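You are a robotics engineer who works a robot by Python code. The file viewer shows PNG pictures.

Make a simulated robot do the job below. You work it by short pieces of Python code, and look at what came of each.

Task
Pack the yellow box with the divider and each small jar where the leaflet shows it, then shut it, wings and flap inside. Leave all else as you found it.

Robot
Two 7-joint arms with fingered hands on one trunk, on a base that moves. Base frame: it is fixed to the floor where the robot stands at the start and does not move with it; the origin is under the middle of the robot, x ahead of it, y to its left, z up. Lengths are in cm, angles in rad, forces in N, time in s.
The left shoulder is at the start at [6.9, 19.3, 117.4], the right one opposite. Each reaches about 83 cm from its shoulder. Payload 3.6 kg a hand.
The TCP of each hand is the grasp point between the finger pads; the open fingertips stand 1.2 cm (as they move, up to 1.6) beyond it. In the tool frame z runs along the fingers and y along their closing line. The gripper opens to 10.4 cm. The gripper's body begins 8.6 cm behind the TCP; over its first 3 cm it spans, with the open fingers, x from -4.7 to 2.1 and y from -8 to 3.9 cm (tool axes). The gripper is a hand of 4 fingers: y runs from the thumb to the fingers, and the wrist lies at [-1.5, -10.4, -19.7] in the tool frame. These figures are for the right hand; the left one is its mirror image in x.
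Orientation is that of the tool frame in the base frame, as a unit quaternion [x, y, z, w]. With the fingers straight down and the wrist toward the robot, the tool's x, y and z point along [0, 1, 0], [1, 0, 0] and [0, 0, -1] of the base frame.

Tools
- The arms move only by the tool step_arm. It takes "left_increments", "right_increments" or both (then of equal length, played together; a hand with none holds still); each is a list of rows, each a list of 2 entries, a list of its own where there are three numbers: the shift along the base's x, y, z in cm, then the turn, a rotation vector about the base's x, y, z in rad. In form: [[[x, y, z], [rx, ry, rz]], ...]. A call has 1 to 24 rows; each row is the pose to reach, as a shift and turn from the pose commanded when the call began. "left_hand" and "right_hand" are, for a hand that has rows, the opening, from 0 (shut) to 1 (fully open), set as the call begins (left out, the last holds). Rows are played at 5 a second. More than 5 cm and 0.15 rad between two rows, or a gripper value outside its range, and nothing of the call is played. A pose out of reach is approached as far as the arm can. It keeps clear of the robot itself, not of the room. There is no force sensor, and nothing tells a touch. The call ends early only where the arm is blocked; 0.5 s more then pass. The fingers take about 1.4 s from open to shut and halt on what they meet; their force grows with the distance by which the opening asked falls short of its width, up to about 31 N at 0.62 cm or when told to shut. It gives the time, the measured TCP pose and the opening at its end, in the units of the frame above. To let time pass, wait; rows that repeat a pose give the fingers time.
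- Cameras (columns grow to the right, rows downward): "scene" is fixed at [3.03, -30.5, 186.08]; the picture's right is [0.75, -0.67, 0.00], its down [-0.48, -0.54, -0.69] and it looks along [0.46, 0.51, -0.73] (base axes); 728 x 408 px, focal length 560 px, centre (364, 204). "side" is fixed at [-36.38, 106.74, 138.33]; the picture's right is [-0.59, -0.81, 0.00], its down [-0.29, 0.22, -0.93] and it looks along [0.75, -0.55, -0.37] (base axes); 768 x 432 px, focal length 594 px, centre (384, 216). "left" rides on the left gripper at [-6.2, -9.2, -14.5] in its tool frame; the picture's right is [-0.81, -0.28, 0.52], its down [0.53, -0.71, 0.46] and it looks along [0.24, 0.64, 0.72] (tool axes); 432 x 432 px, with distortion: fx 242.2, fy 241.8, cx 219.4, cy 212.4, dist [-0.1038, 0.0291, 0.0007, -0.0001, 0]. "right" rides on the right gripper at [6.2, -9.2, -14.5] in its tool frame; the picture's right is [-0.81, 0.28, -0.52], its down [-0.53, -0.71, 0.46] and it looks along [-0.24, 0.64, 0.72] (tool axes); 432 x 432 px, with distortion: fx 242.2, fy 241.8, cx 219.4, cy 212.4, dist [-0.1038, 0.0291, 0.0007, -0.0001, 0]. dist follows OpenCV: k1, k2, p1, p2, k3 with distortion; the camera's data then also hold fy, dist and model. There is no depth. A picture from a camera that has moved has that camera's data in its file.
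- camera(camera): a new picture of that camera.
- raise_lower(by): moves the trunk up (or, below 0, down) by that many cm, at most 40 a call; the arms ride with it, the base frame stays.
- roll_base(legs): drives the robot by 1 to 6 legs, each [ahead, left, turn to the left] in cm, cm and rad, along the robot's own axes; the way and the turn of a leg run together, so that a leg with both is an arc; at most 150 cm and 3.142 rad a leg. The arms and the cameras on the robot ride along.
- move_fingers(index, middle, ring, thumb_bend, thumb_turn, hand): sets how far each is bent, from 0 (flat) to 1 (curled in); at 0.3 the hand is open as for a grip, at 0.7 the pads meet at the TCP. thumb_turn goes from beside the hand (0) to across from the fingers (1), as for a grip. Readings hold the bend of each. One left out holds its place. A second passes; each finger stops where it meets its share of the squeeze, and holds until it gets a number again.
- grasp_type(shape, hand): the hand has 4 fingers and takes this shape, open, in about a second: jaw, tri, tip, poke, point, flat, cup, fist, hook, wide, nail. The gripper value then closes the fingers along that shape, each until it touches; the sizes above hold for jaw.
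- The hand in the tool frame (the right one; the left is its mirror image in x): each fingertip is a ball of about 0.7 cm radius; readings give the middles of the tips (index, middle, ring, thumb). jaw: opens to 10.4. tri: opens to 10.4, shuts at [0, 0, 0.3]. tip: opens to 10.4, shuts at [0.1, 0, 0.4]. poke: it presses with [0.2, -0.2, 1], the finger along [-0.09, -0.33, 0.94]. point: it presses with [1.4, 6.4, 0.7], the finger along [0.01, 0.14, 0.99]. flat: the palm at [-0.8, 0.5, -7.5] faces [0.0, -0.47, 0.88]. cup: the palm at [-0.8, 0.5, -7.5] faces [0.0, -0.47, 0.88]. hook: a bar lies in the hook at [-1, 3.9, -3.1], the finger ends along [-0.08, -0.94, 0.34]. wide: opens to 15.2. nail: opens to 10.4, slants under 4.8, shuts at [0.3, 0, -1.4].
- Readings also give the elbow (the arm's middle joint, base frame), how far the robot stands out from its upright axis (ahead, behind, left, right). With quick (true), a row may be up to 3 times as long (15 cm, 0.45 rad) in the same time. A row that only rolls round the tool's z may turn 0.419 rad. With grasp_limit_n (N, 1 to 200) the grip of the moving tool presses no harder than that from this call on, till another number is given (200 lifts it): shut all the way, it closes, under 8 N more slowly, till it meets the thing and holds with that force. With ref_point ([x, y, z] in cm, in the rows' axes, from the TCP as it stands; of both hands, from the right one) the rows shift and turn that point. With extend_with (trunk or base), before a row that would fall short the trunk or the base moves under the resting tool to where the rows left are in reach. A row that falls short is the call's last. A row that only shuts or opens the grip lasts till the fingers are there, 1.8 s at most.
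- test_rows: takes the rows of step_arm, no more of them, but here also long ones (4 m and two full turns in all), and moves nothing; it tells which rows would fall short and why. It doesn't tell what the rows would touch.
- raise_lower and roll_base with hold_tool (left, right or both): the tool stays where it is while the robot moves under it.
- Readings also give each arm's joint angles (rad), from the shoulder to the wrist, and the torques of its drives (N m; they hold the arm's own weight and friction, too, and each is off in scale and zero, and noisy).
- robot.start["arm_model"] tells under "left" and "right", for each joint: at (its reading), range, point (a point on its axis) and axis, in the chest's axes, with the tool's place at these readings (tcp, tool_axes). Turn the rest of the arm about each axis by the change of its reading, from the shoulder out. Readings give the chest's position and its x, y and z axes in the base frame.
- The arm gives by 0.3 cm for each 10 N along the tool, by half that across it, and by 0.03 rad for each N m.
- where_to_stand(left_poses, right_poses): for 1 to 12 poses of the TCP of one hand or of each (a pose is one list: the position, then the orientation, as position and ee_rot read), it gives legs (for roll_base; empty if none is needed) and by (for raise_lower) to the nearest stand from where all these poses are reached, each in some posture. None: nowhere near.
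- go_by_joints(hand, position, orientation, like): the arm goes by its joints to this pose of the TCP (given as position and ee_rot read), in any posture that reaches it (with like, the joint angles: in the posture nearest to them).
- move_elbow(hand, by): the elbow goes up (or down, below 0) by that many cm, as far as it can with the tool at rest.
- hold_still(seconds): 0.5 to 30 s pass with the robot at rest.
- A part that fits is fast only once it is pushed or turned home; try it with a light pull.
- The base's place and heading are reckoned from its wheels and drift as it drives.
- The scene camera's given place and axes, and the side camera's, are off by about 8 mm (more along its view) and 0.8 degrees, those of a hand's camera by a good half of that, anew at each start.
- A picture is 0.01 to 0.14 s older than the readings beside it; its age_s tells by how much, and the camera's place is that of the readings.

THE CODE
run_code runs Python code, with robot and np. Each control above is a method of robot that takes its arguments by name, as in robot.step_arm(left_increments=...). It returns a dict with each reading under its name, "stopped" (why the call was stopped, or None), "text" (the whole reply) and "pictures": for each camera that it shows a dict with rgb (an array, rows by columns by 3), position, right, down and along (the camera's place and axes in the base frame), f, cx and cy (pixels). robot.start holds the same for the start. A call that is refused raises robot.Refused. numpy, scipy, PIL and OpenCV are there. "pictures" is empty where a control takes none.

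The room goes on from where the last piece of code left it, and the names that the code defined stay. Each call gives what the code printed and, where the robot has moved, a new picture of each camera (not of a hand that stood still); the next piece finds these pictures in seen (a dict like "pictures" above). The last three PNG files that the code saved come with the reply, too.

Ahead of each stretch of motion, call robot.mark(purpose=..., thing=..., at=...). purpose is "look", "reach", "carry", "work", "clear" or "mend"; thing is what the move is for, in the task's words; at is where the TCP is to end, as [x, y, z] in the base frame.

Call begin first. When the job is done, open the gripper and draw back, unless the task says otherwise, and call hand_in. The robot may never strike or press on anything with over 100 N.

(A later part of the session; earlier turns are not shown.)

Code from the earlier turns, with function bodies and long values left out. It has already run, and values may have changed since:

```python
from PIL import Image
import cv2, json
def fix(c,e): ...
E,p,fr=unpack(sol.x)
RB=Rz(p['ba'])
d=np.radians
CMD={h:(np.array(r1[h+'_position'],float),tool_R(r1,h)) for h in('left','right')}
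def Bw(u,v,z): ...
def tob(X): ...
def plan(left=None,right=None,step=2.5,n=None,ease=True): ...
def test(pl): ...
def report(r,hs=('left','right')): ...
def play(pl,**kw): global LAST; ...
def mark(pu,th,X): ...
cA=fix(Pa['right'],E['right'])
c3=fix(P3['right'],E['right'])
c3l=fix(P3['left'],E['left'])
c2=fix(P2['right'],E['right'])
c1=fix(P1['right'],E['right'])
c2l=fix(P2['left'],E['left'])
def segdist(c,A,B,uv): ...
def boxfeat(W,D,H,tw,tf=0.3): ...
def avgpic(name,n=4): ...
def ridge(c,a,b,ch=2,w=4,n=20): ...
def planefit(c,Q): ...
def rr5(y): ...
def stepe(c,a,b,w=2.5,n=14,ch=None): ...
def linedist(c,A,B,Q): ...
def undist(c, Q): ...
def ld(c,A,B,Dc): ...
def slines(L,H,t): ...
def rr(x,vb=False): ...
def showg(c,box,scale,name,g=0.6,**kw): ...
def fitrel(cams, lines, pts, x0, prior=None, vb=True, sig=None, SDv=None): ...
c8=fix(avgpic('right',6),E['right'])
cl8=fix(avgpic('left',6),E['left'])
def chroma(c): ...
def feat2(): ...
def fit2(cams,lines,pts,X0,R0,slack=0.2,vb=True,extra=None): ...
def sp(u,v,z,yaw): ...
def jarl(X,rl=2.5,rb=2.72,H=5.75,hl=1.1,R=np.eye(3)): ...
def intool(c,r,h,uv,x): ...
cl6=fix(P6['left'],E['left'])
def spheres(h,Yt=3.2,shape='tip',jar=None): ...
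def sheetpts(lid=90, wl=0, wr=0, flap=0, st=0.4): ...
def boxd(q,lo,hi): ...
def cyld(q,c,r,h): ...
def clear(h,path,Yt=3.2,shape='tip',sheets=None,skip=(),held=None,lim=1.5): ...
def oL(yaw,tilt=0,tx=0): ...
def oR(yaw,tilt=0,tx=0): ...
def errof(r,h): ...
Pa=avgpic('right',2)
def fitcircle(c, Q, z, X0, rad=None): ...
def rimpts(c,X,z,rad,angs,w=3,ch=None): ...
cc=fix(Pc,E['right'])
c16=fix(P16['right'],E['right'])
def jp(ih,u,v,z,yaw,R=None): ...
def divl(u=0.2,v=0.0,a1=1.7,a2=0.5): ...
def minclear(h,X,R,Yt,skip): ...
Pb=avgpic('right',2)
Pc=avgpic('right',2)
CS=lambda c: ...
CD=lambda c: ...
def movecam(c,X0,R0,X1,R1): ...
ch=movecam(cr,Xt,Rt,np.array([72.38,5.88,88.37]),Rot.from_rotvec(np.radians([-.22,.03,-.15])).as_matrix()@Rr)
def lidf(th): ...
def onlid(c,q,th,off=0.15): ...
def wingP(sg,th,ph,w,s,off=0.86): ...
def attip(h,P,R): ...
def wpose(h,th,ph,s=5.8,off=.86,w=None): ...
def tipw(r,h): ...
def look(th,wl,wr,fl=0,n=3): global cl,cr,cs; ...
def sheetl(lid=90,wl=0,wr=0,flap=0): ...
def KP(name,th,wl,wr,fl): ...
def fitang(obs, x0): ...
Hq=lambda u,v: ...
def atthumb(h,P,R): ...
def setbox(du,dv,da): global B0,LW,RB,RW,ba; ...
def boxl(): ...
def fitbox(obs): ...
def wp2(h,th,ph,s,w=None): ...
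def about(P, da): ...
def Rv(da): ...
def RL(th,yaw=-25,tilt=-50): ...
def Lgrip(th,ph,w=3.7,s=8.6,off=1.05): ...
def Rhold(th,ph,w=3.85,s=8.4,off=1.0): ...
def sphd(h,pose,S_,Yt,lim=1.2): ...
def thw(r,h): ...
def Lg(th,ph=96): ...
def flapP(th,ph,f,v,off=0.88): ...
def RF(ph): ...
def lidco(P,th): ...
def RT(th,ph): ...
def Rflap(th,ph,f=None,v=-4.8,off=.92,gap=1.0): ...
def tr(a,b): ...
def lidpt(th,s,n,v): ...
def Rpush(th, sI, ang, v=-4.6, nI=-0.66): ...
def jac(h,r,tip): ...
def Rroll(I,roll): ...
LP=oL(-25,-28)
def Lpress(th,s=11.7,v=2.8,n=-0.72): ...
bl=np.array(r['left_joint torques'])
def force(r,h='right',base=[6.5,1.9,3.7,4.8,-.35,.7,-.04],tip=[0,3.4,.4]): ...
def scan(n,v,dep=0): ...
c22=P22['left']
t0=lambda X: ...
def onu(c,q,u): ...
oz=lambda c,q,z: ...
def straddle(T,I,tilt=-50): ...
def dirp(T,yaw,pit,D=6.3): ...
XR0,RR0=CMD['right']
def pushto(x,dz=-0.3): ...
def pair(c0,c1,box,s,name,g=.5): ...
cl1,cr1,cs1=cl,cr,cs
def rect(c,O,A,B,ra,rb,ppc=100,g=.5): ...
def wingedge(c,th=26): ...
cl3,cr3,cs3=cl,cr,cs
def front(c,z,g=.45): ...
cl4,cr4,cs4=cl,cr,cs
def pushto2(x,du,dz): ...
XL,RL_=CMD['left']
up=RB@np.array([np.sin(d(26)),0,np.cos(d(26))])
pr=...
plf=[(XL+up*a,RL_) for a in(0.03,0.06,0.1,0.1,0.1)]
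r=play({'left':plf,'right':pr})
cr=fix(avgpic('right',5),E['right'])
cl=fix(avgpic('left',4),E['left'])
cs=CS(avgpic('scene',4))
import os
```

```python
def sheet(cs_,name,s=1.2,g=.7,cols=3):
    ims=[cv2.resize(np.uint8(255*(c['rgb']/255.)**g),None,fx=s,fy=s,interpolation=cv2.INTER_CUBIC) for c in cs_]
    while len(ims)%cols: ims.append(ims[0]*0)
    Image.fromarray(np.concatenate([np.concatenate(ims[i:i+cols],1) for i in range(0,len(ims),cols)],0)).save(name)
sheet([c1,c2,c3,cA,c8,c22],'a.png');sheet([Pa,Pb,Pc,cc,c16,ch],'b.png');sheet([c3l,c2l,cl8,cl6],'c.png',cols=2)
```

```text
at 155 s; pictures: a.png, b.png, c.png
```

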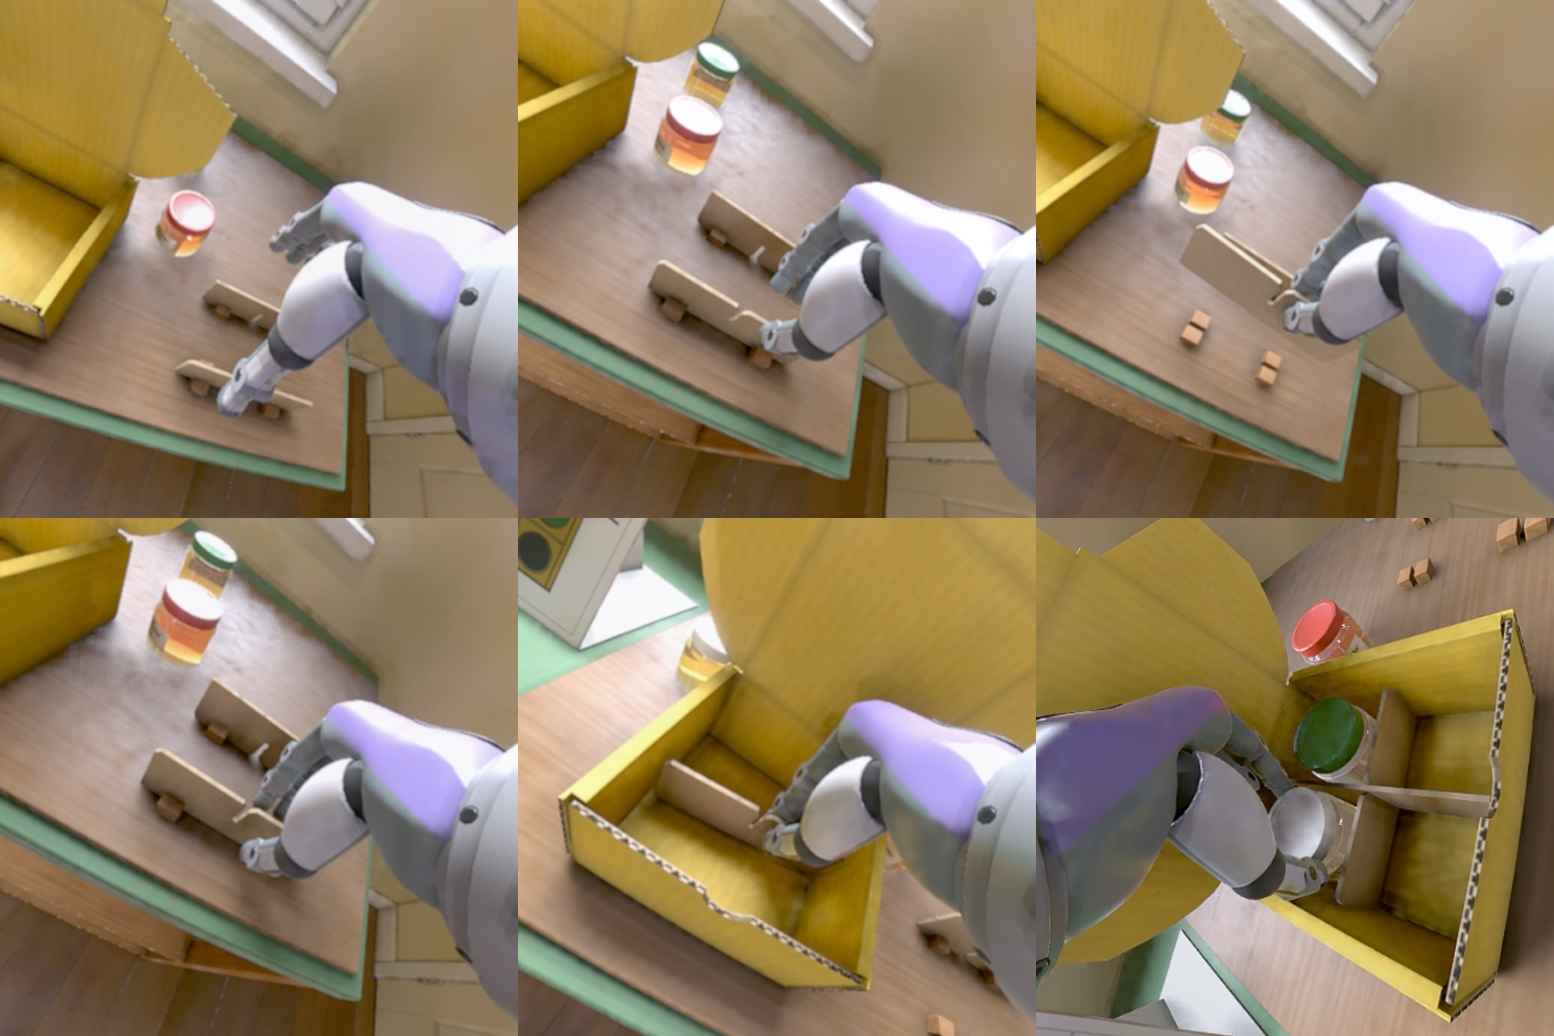

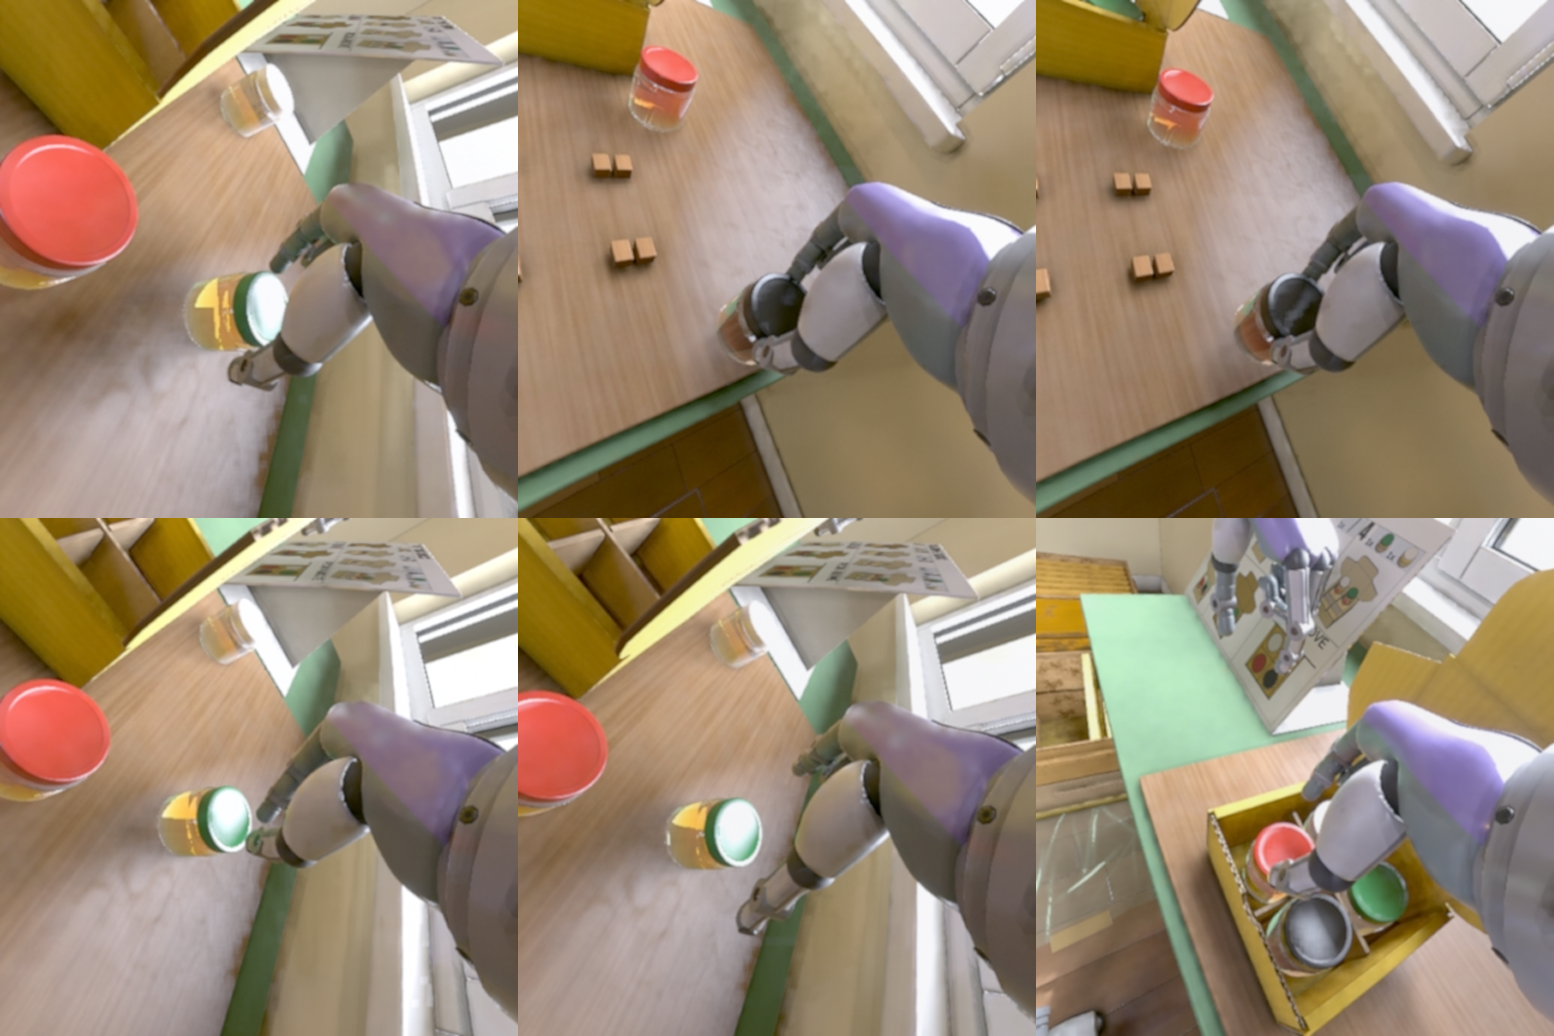

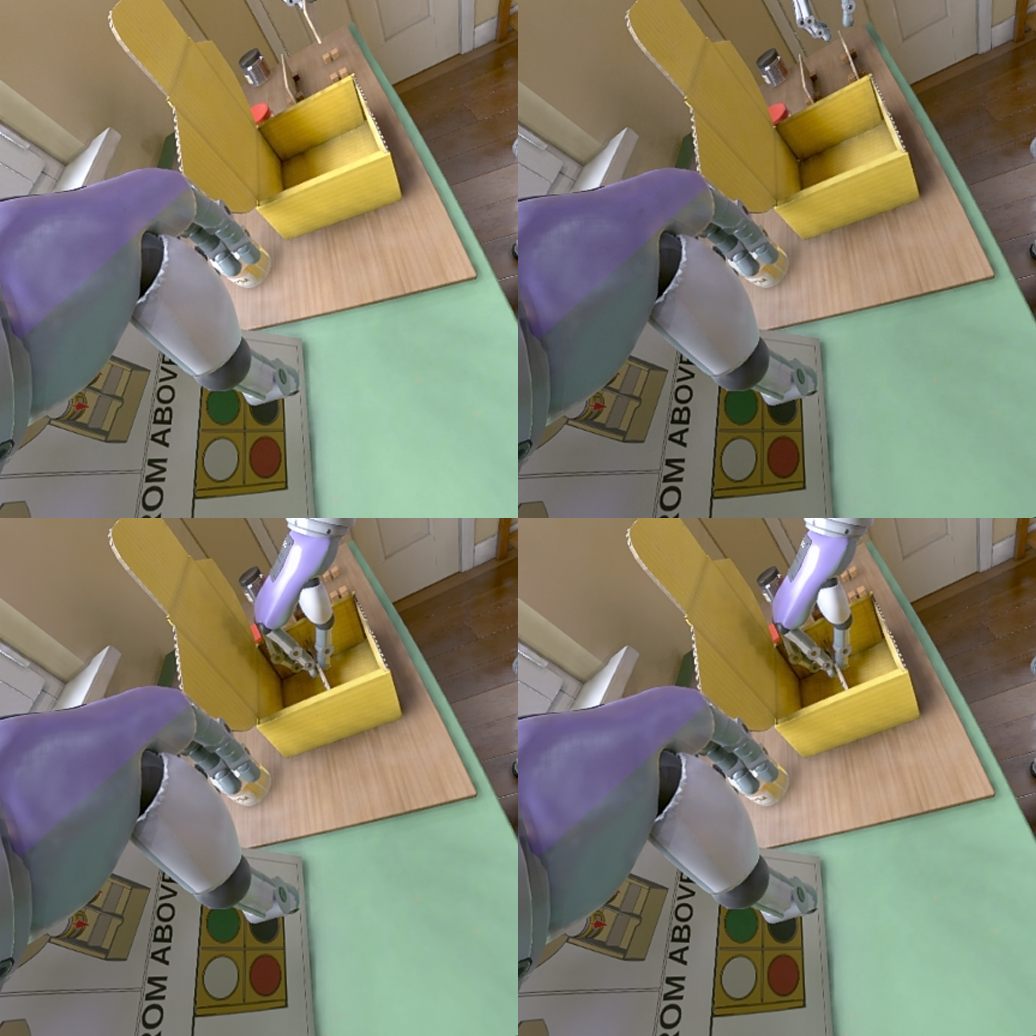

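```python
cl5,cr5,cs5=cl,cr,cs
X,R=pushto2(1.04,-1.25,-0.62)
mark('mend','right wing of the yellow box',X)
r=play(plan(right=[(X,R)],n=2))
print('tip',tob(tipw(r,'right')),'thumb',tob(thw(r,'right')))
force(r,'left',bl,[0,0,.4]);force(r,'right',[6.4,-2.0,2.1,5.1,-.65,.8,.05],[0.6,1.7,.4])
_=avgpic('right',6)
cr=fix(avgpic('right',5),E['right']);cl=fix(avgpic('left',4),E['left']);cs=CS(avgpic('scene',4))
Image.fromarray(np.concatenate([wingedge(c) for c in(cr4,cr5,cr)],1)).save('a.png')
pair(cl5,cl,(180,260,320,380),4,'b.png');pair(cs5,cs,(415,250,470,305),9,'c.png')
```

```text
t 156.2 stopped None
right [57.63 13.24 87.18] box [-5.56 -6.16  8.21] err [ 0.08 -0.09  0.09] [ 0.02 -0.39 -0.21] gap 2.78 q [ 0.58  0.21 -0.98  2.31 -0.44 -1.58  2.08] elb [29.37, -15.64, 86.41]
   tips [[0.51, 1.75, 0.44], [-0.95, -0.41, -5.08], [-2.48, -0.63, -5.9], [-0.11, -2.64, 0.29]] bend [0.62, 0.96, 0.98, 0.58, 1.0] tq [4.85, -3.67, -0.1, 4.54, 0.37, 1.06, -0.13]
tip [-3.92 -7.02  7.9 ] thumb [-7.18 -4.09  8.57]
left force by hand [ 0.  -0.4 -0.7]
right force by hand [-1.9  4.3 -1.8]
at 156 s; pictures: scene, right, side, a.png, b.png, c.png
```

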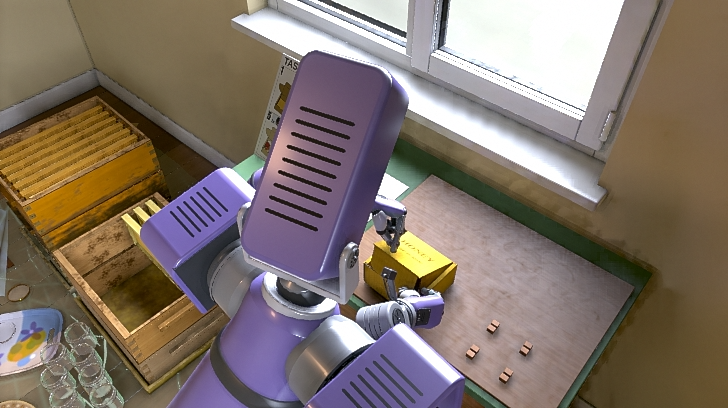

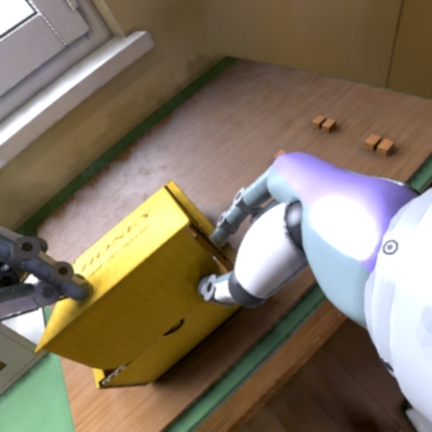

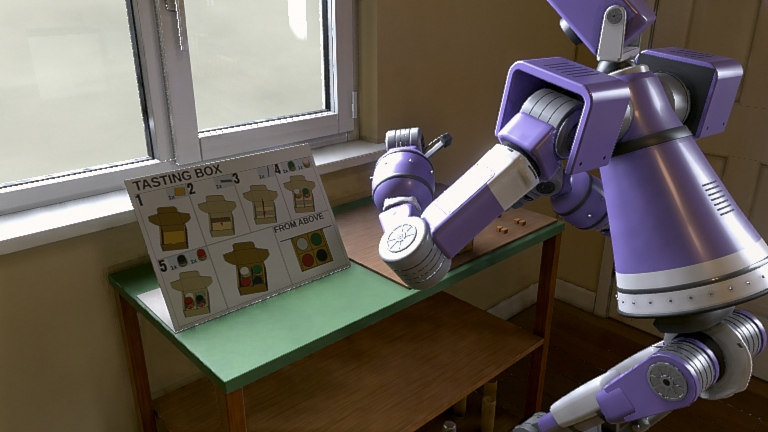

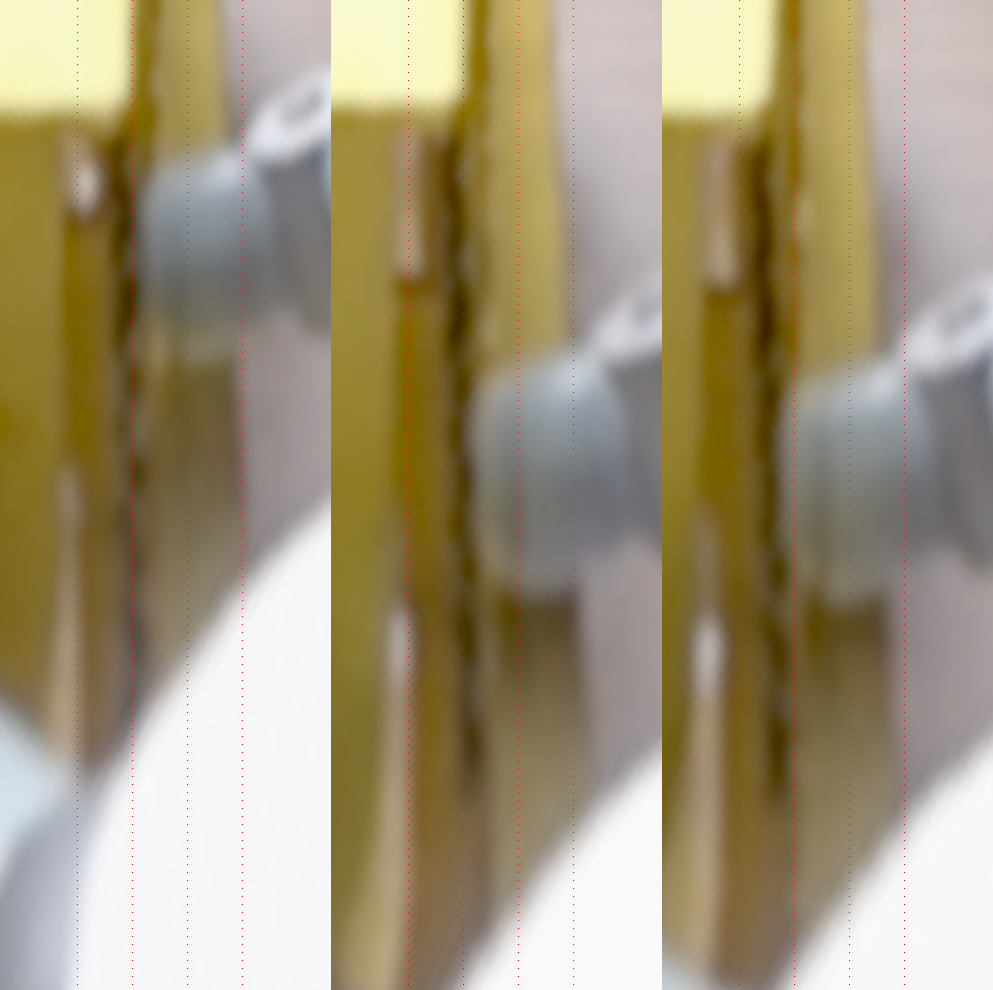

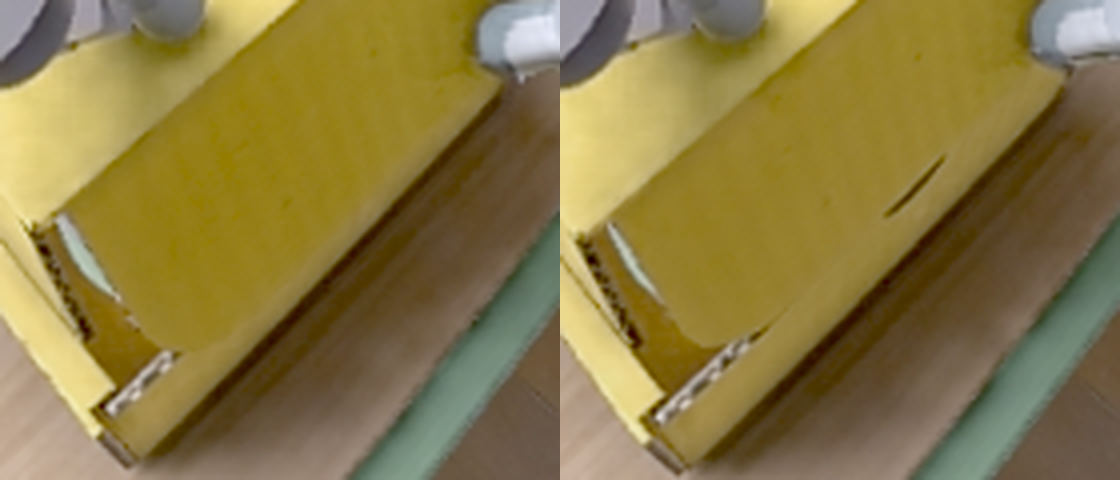

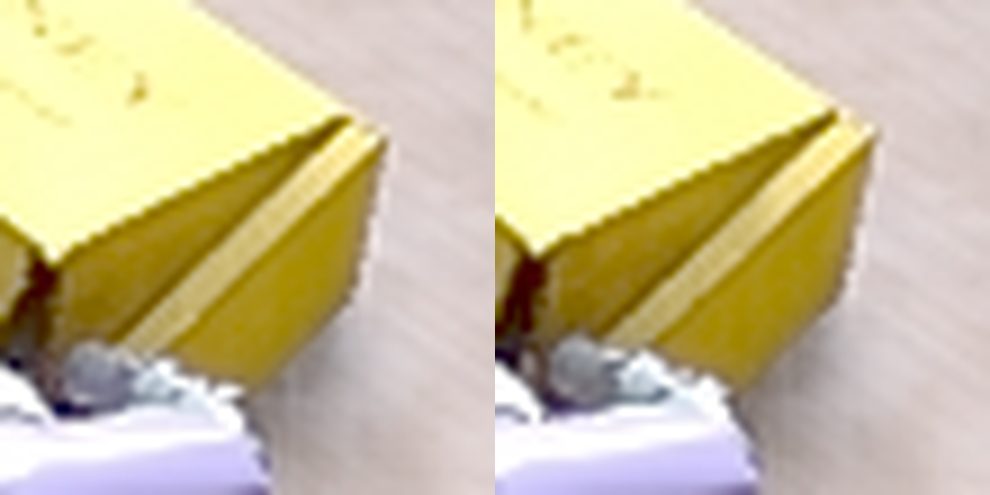

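```python
def top(c,z=7.05,g=.55,ppc=40):
    im=rect(c,[0,0,z],[0,1,0],[1,0,0],(9.5,-9.5),(9,-9),ppc=ppc,g=g)
    for v in(-7.68,-6.85,0,6.85,7.68):
        x=int((9.5-v)*ppc);im[::5,x]=(255,0,0)
    for u in(-6.93,7.1):
        y=int((9-u)*ppc);im[y,::5]=(255,0,0)
    return im
Image.fromarray(np.concatenate([top(cl),top(cr)],1)).save('a.png')
Image.fromarray(np.concatenate([top(cs5),top(cs)],1)).save('b.png')
```

```text
at 156 s; pictures: a.png, b.png
```

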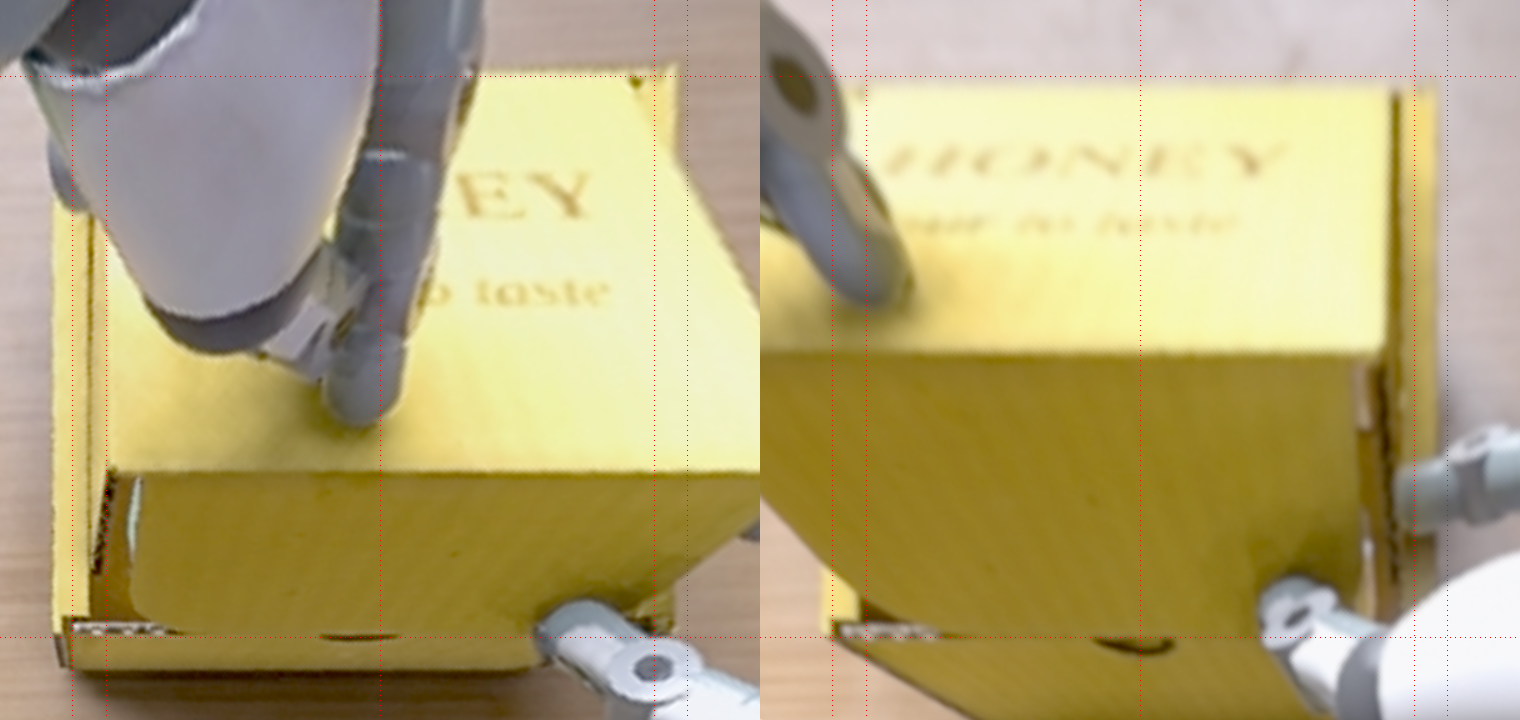

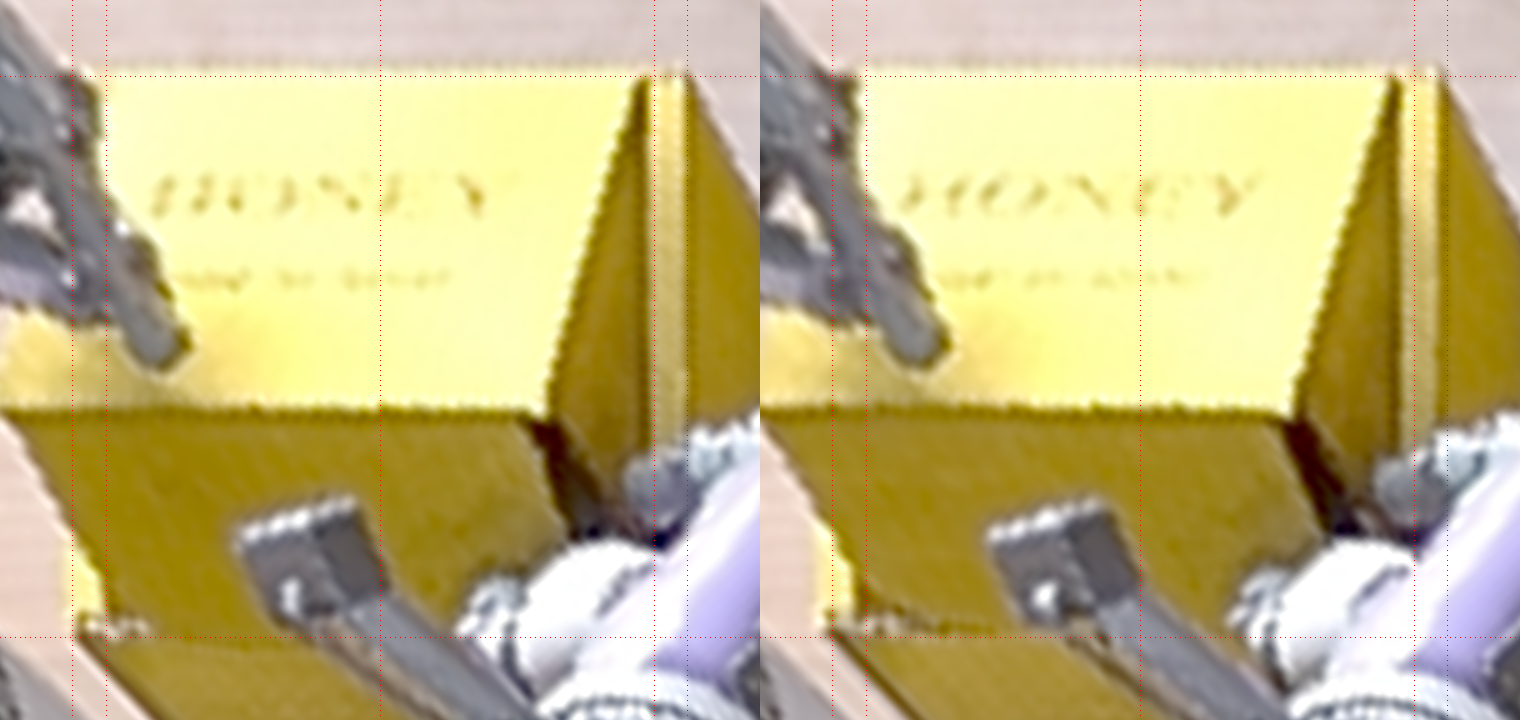

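```python
setbox(0,0.33,-0.2)
IL=np.array([-0.36,-0.5,0.12])
def Lat(P): return (Bw(*P)-LP@IL,LP)
print('index now',tob(CMD['left'][0]+LP@IL))
wl_=[Lat((-3.7,3.0,14.2)),Lat((-3.8,7.2,14.0)),Lat((-3.9,9.0,11.5)),Lat((-3.9,9.1,7.3)),Lat((-3.9,8.8,6.2)),Lat((-3.9,8.35,6.0))]
pl=plan(left=wl_,n=8)
for X,R in pl['left']: print(tob(X+R@IL))
clear('left',pl['left'],Yt=0.7,sheets=sheetpts(26,92,92,90))
for n,c_,rr in spheres('left',0.7,'tip'):
    print(n,tob(pl['left'][-1][0]+LP@c_),rr)
test(pl)
```

```text
index now [-3.54  1.94 13.13]
[-3.69  2.92 14.19]
[-3.76  4.65 14.17]
[-3.79  6.77 14.05]
[-3.86  8.4  13.  ]
[-3.9   9.03 10.9 ]
[-3.9   9.09  8.87]
[-3.9   9.09  7.07]
[-3.9   8.35  6.  ]
left {'lid': (0.24, 'ttip', 1), 'flap': (0.42, 'ttip', 1), 'wingL': (0.32, 'ttip', 2), 'wallL': (-0.54, 'itip', 7)}
itip [-2.8   7.86  5.68] 0.72
iDIP [-2.06  8.05  7.01] 0.9
iPIP [-1.19  8.7   9.22] 0.95
iP [-0.37  9.22 11.17] 0.95
iMCP [ 0.44  9.69 13.03] 1.2
mMCP [ 1.44 11.42 12.08] 1.1
rMCP [ 1.94 13.48 11.32] 1.1
ttip [-4.12  8.71  5.67] 0.9
tIP [-4.63  9.92  7.35] 1.1
tMP [-4.96 11.46  9.73] 1.2
tbase [-4.51 12.75 12.29] 1.8
mPIP [-1.34 10.37  8.33] 0.95
rPIP [-0.81 12.02  7.75] 0.95
palm [ 1.37 13.92 12.48] 1.7
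palm [ 0.75 12.55 13.27] 1.7
palm [ 0.13 11.18 14.07] 1.7
palm [-0.48 15.44 13.64] 1.7
palm [-1.1  14.07 14.44] 1.7
palm [-1.72 12.7  15.24] 1.7
palm [-2.32 16.96 14.81] 1.7
palm [-2.94 15.59 15.6 ] 1.7
palm [-3.56 14.22 16.4 ] 1.7
palm [-4.23 18.52 16.01] 1.7
palm [-4.85 17.15 16.8 ] 1.7
palm [-5.47 15.79 17.6 ] 1.7
wbase [-6.24 19.16 18.74] 3.4
drum [-8.39 22.41 22.63] 4.4
cam [-11.12  13.5   21.65] 1.8
camarm [-9.76 16.01 21.27] 1
every row is in reach
left fingertips at the last pose, as now bent (base frame): [[58.2, 28.3, 85.2], [59.8, 31.8, 89.8], [60.2, 33.6, 89.7], [59.4, 28.9, 84.7]]
at 156 s; pictures: scene, side
```

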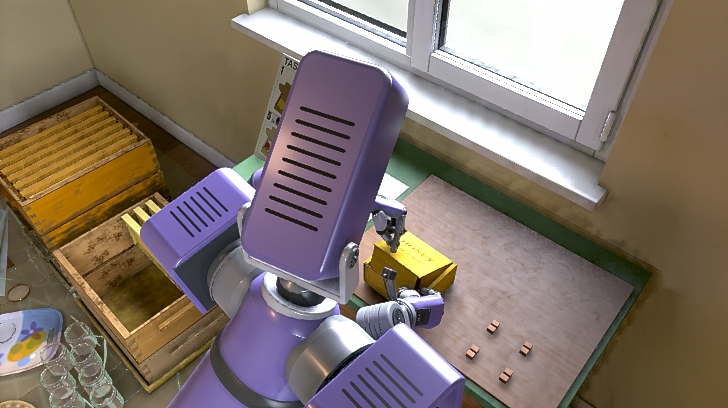

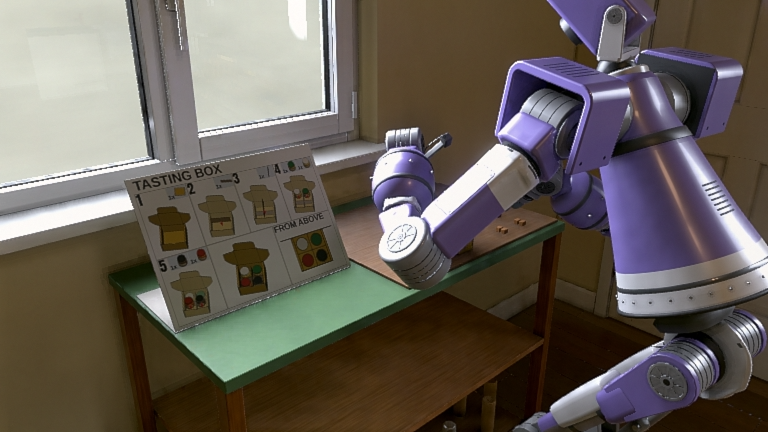

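```python
cl6,cr6,cs6=cl,cr,cs
wl_=[Lat((-3.7,3.0,14.3)),Lat((-3.8,7.2,14.2)),Lat((-3.9,9.1,11.5)),Lat((-3.9,9.2,7.6)),Lat((-3.9,8.85,6.5)),Lat((-3.9,8.5,6.3))]
pl=plan(left=wl_,n=8)
mark('mend','yellow box',pl['left'][-1][0])
r=play(pl);report(r,['right'])
print('tip',tob(tipw(r,'right')),'thumb',tob(thw(r,'right')),'ltip',tob(tipw(r,'left')))
force(r,'right',[6.4,-2.0,2.1,5.1,-.65,.8,.05],[0.6,1.7,.4])
_=avgpic('right',6)
cr=fix(avgpic('right',5),E['right']);cl=fix(avgpic('left',4),E['left']);cs=CS(avgpic('scene',4))
Image.fromarray(np.concatenate([wingedge(c) for c in(cr6,cr)],1)).save('a.png')
showg(cl,(150,150,400,400),4,'b.png',g=.6);pair(cs6,cs,(350,215,470,305),5,'c.png')
```

```text
t 158.2 stopped None
left [58.87 28.67 85.48] box [-3.22  8.79  6.51] err [0.06 0.16 0.27] [-0.24 -0.26 -0.01] gap 0.0 q [ 0.39  0.9  -0.01  2.09  1.31 -1.09  0.17] elb [25.56, 51.45, 97.49]
   tips [[-0.36, -0.5, 0.12], [0.93, -0.25, -5.82], [2.56, -0.49, -6.62], [0.69, 0.28, 0.03]] bend [0.73, 1.0, 1.0, 0.7, 1.0] tq [5.42, 6.12, 4.41, 2.93, 0.34, 0.64, 0.0]
t 158.2 stopped None
right [57.62 13.27 87.18] box [-5.54 -6.48  8.21] err [ 0.07 -0.06  0.09] [ 0.14 -0.53 -0.07] gap 2.78 q [ 0.59  0.21 -0.98  2.32 -0.44 -1.58  2.07] elb [29.28, -15.31, 86.47]
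   tips [[0.57, 1.6, 0.41], [-0.95, -0.41, -5.08], [-2.48, -0.63, -5.9], [-0.11, -2.64, 0.29]] bend [0.62, 0.96, 0.98, 0.58, 1.0] tq [4.45, -3.38, 0.03, 4.79, 0.31, 1.07, -0.07]
tip [-3.97 -7.22  8.  ] thumb [-7.18 -4.42  8.57] ltip [-3.83  8.66  6.57]
right force by hand [-2.7  3.8 -1.3]
at 165 s; pictures: scene, left, side, a.png, b.png, c.png
```

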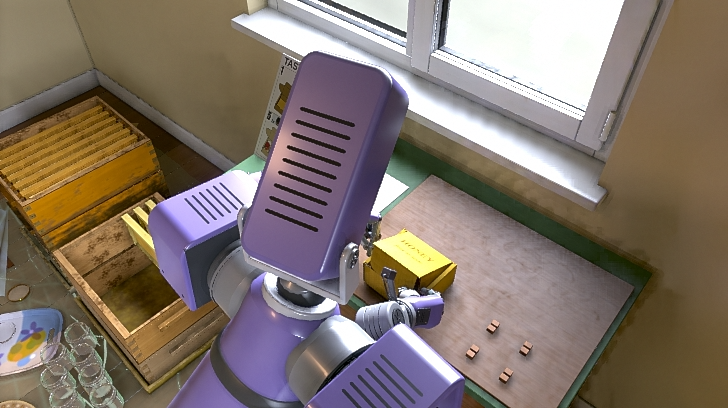

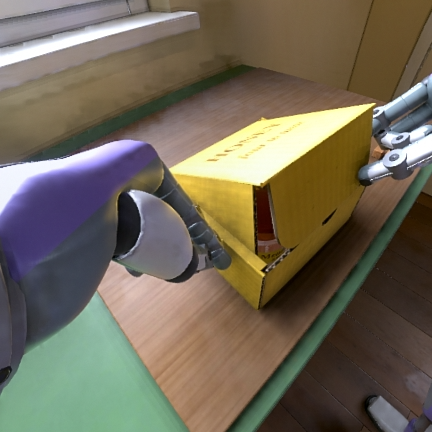

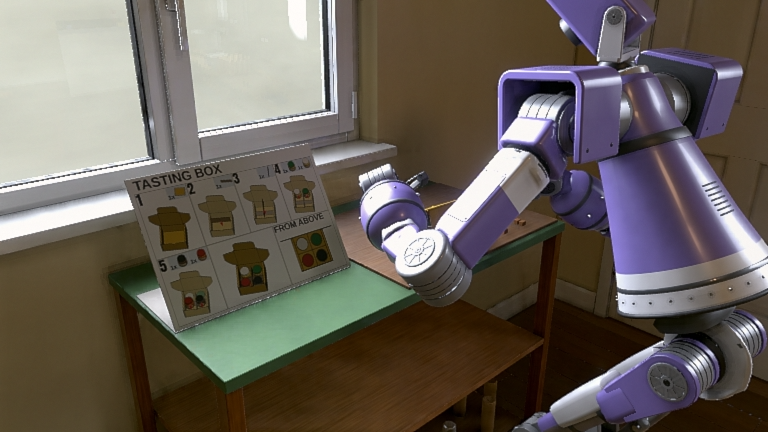

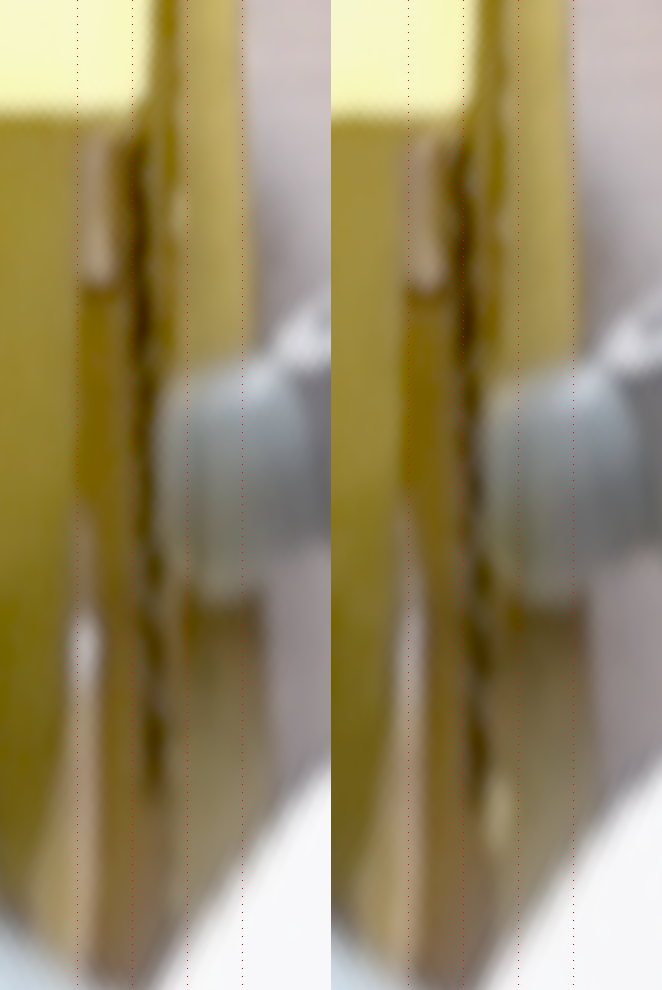

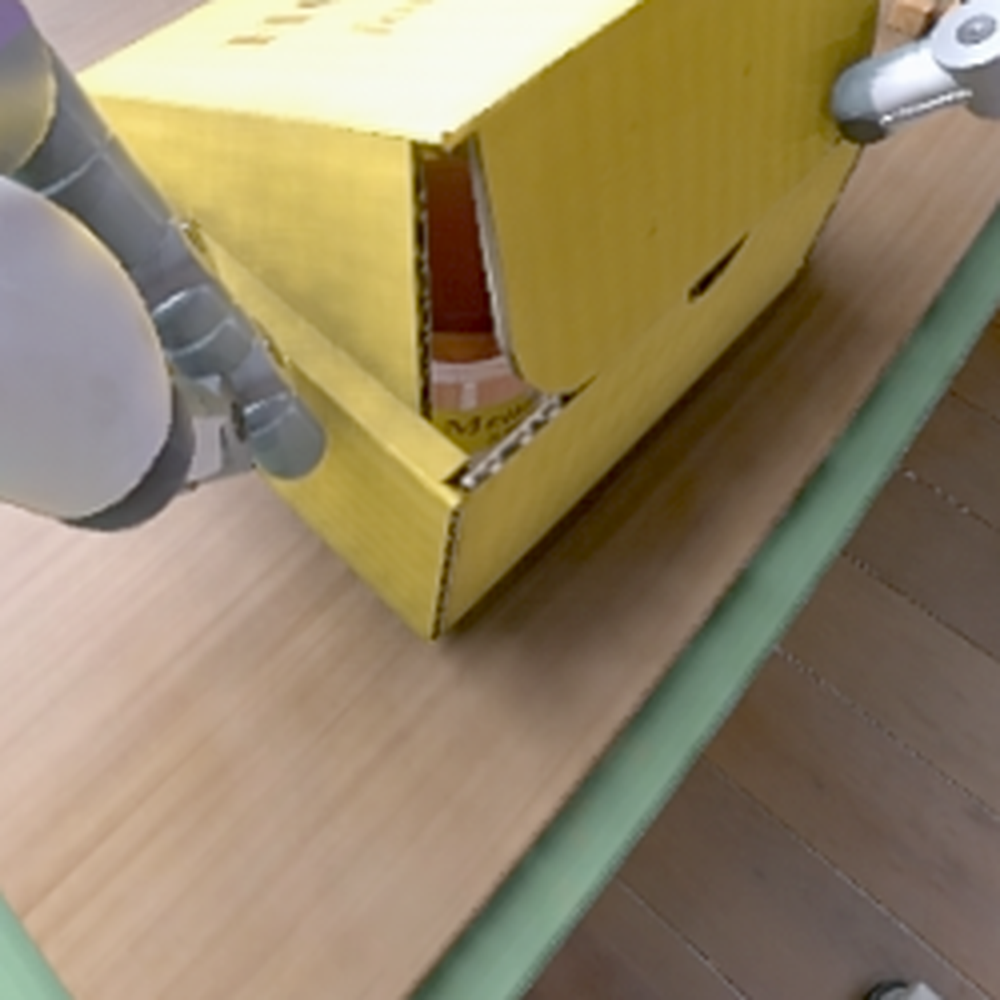

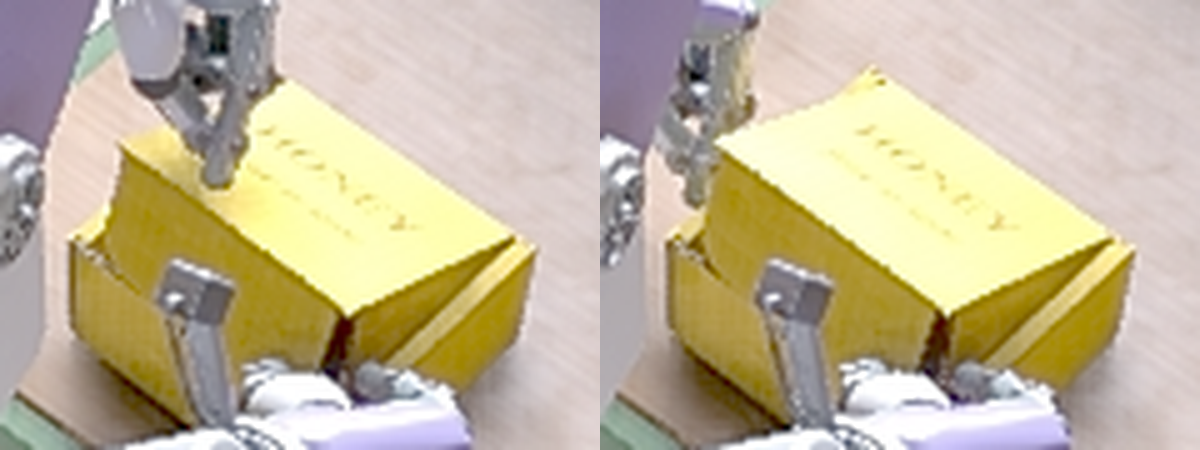

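```python
cl7,cr7,cs7=cl,cr,cs
bl2=np.array(r['left_joint torques'])
XRc,RRc=CMD['right']
def Rm(dv,dz=0,du=0): return (XRc+RB@np.array([du,dv,dz]),RRc)
pl={'left':[Lat((-3.9,8.2,6.25)),Lat((-3.9,8.0,6.2)),Lat((-3.9,7.95,6.2)),Lat((-3.9,7.95,6.2))],'right':[Rm(0),Rm(0.03,.02),Rm(.15,.06),Rm(.25,.1)]}
mark('mend','right wing of the yellow box',pl['right'][-1][0])
r=play(pl)
print('tip',tob(tipw(r,'right')),'thumb',tob(thw(r,'right')),'ltip',tob(tipw(r,'left')))
force(r,'left',bl2,[0,0,.4]);force(r,'right',[6.4,-2.0,2.1,5.1,-.65,.8,.05],[0.6,1.7,.4])
cr=fix(avgpic('right',3),E['right']);cl=fix(avgpic('left',2),E['left'])
Image.fromarray(np.concatenate([wingedge(c) for c in(cr7,cr)],1)).save('a.png')
pair(cl7,cl,(200,170,320,320),5,'b.png')
```

```text
t 166.2 stopped None
left [58.94 28.32 85.18] box [-3.18  8.44  6.21] err [0.09 0.36 0.07] [ 0.1  -0.26  0.23] gap 0.0 q [ 0.4   0.89 -0.02  2.09  1.3  -1.09  0.18] elb [25.6, 51.21, 97.4]
   tips [[-0.4, -0.62, -0.04], [0.93, -0.25, -5.82], [2.56, -0.49, -6.62], [0.69, 0.28, 0.03]] bend [0.73, 1.0, 1.0, 0.7, 1.0] tq [4.91, 5.27, 2.84, 5.1, 1.05, 0.74, 0.28]
right [57.56 13.26 87.24] box [-5.6  -6.49  8.27] err [ 0.02 -0.32  0.05] [-0.15 -0.29 -0.26] gap 2.84 q [ 0.59  0.21 -0.98  2.31 -0.45 -1.59  2.07] elb [29.45, -15.48, 86.72]
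   tips [[0.5, 1.75, 0.41], [-0.95, -0.41, -5.08], [-2.48, -0.63, -5.9], [-0.04, -2.47, 0.34]] bend [0.62, 0.96, 0.98, 0.58, 1.0] tq [5.11, -5.05, -0.55, 4.96, 0.54, 1.79, -0.12]
tip [-3.98 -7.36  7.97] thumb [-7.06 -4.49  8.61] ltip [-3.88  8.39  6.43]
left force by hand [-1.4 -4.5  0.2]
right force by hand [-0.9  7.2 -0.8]
at 166 s; pictures: scene, left, side, a.png, b.png
```

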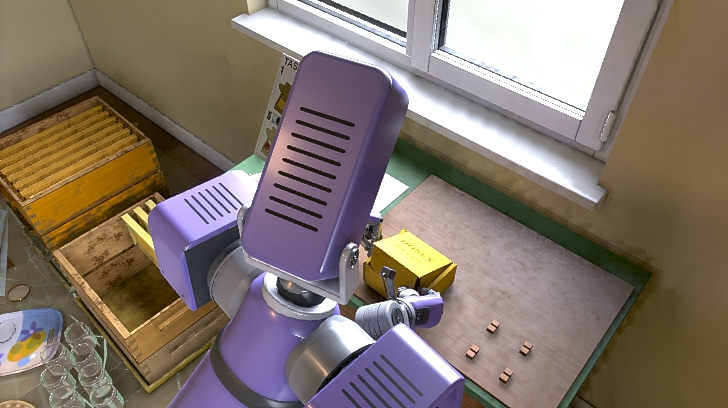

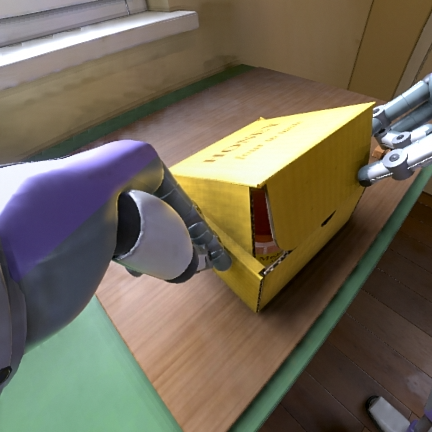

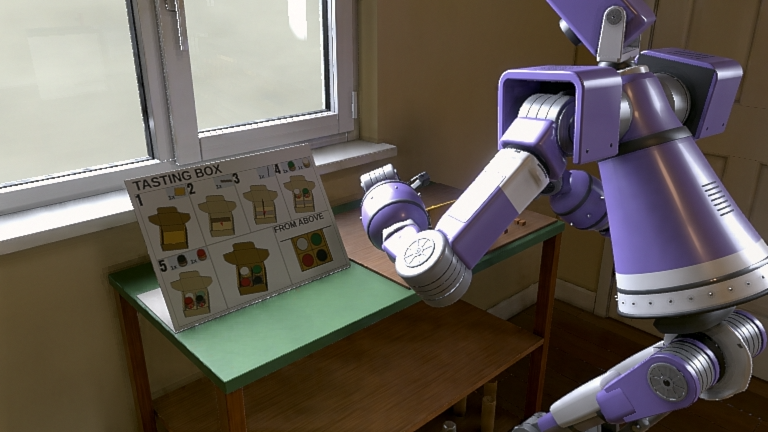

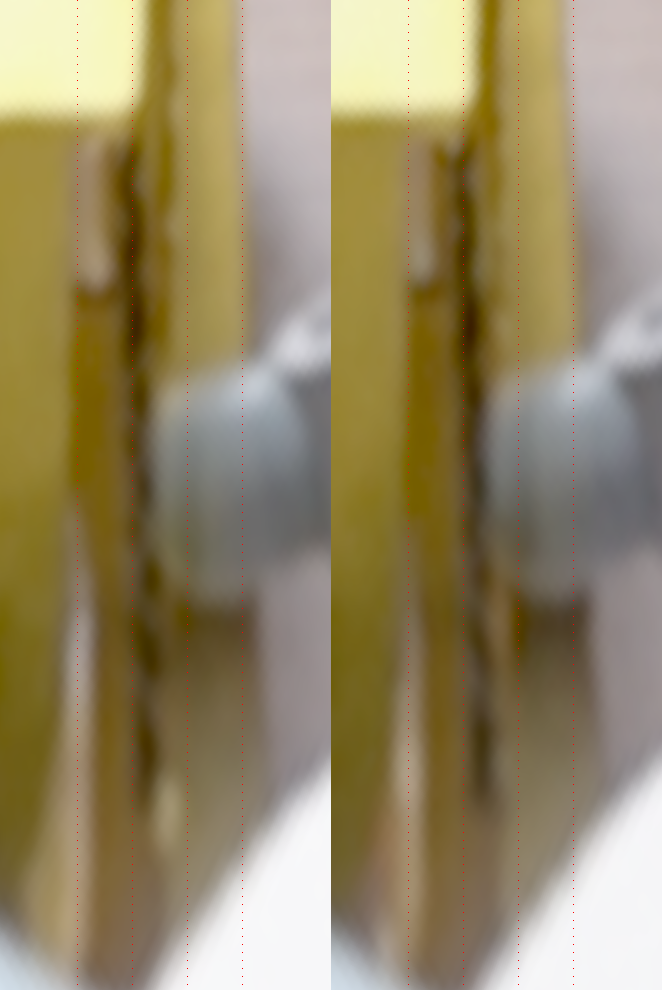

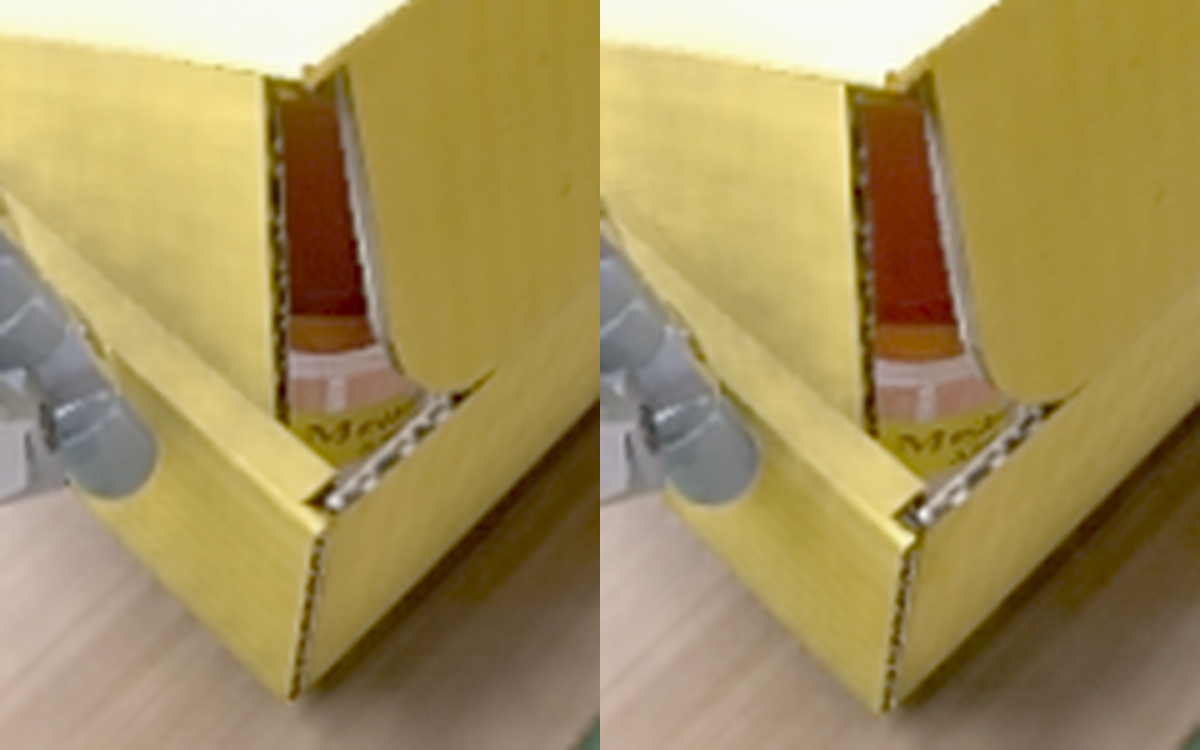

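```python
showg(c8,(90,180,180,270),11,'a.png',g=.7)
showg(c22,(230,120,400,360),4.5,'b.png',g=.6)
showg(ch,(140,220,360,432),4.8,'c.png',g=.6)
```

```text
at 166 s; pictures: a.png, b.png, c.png
```

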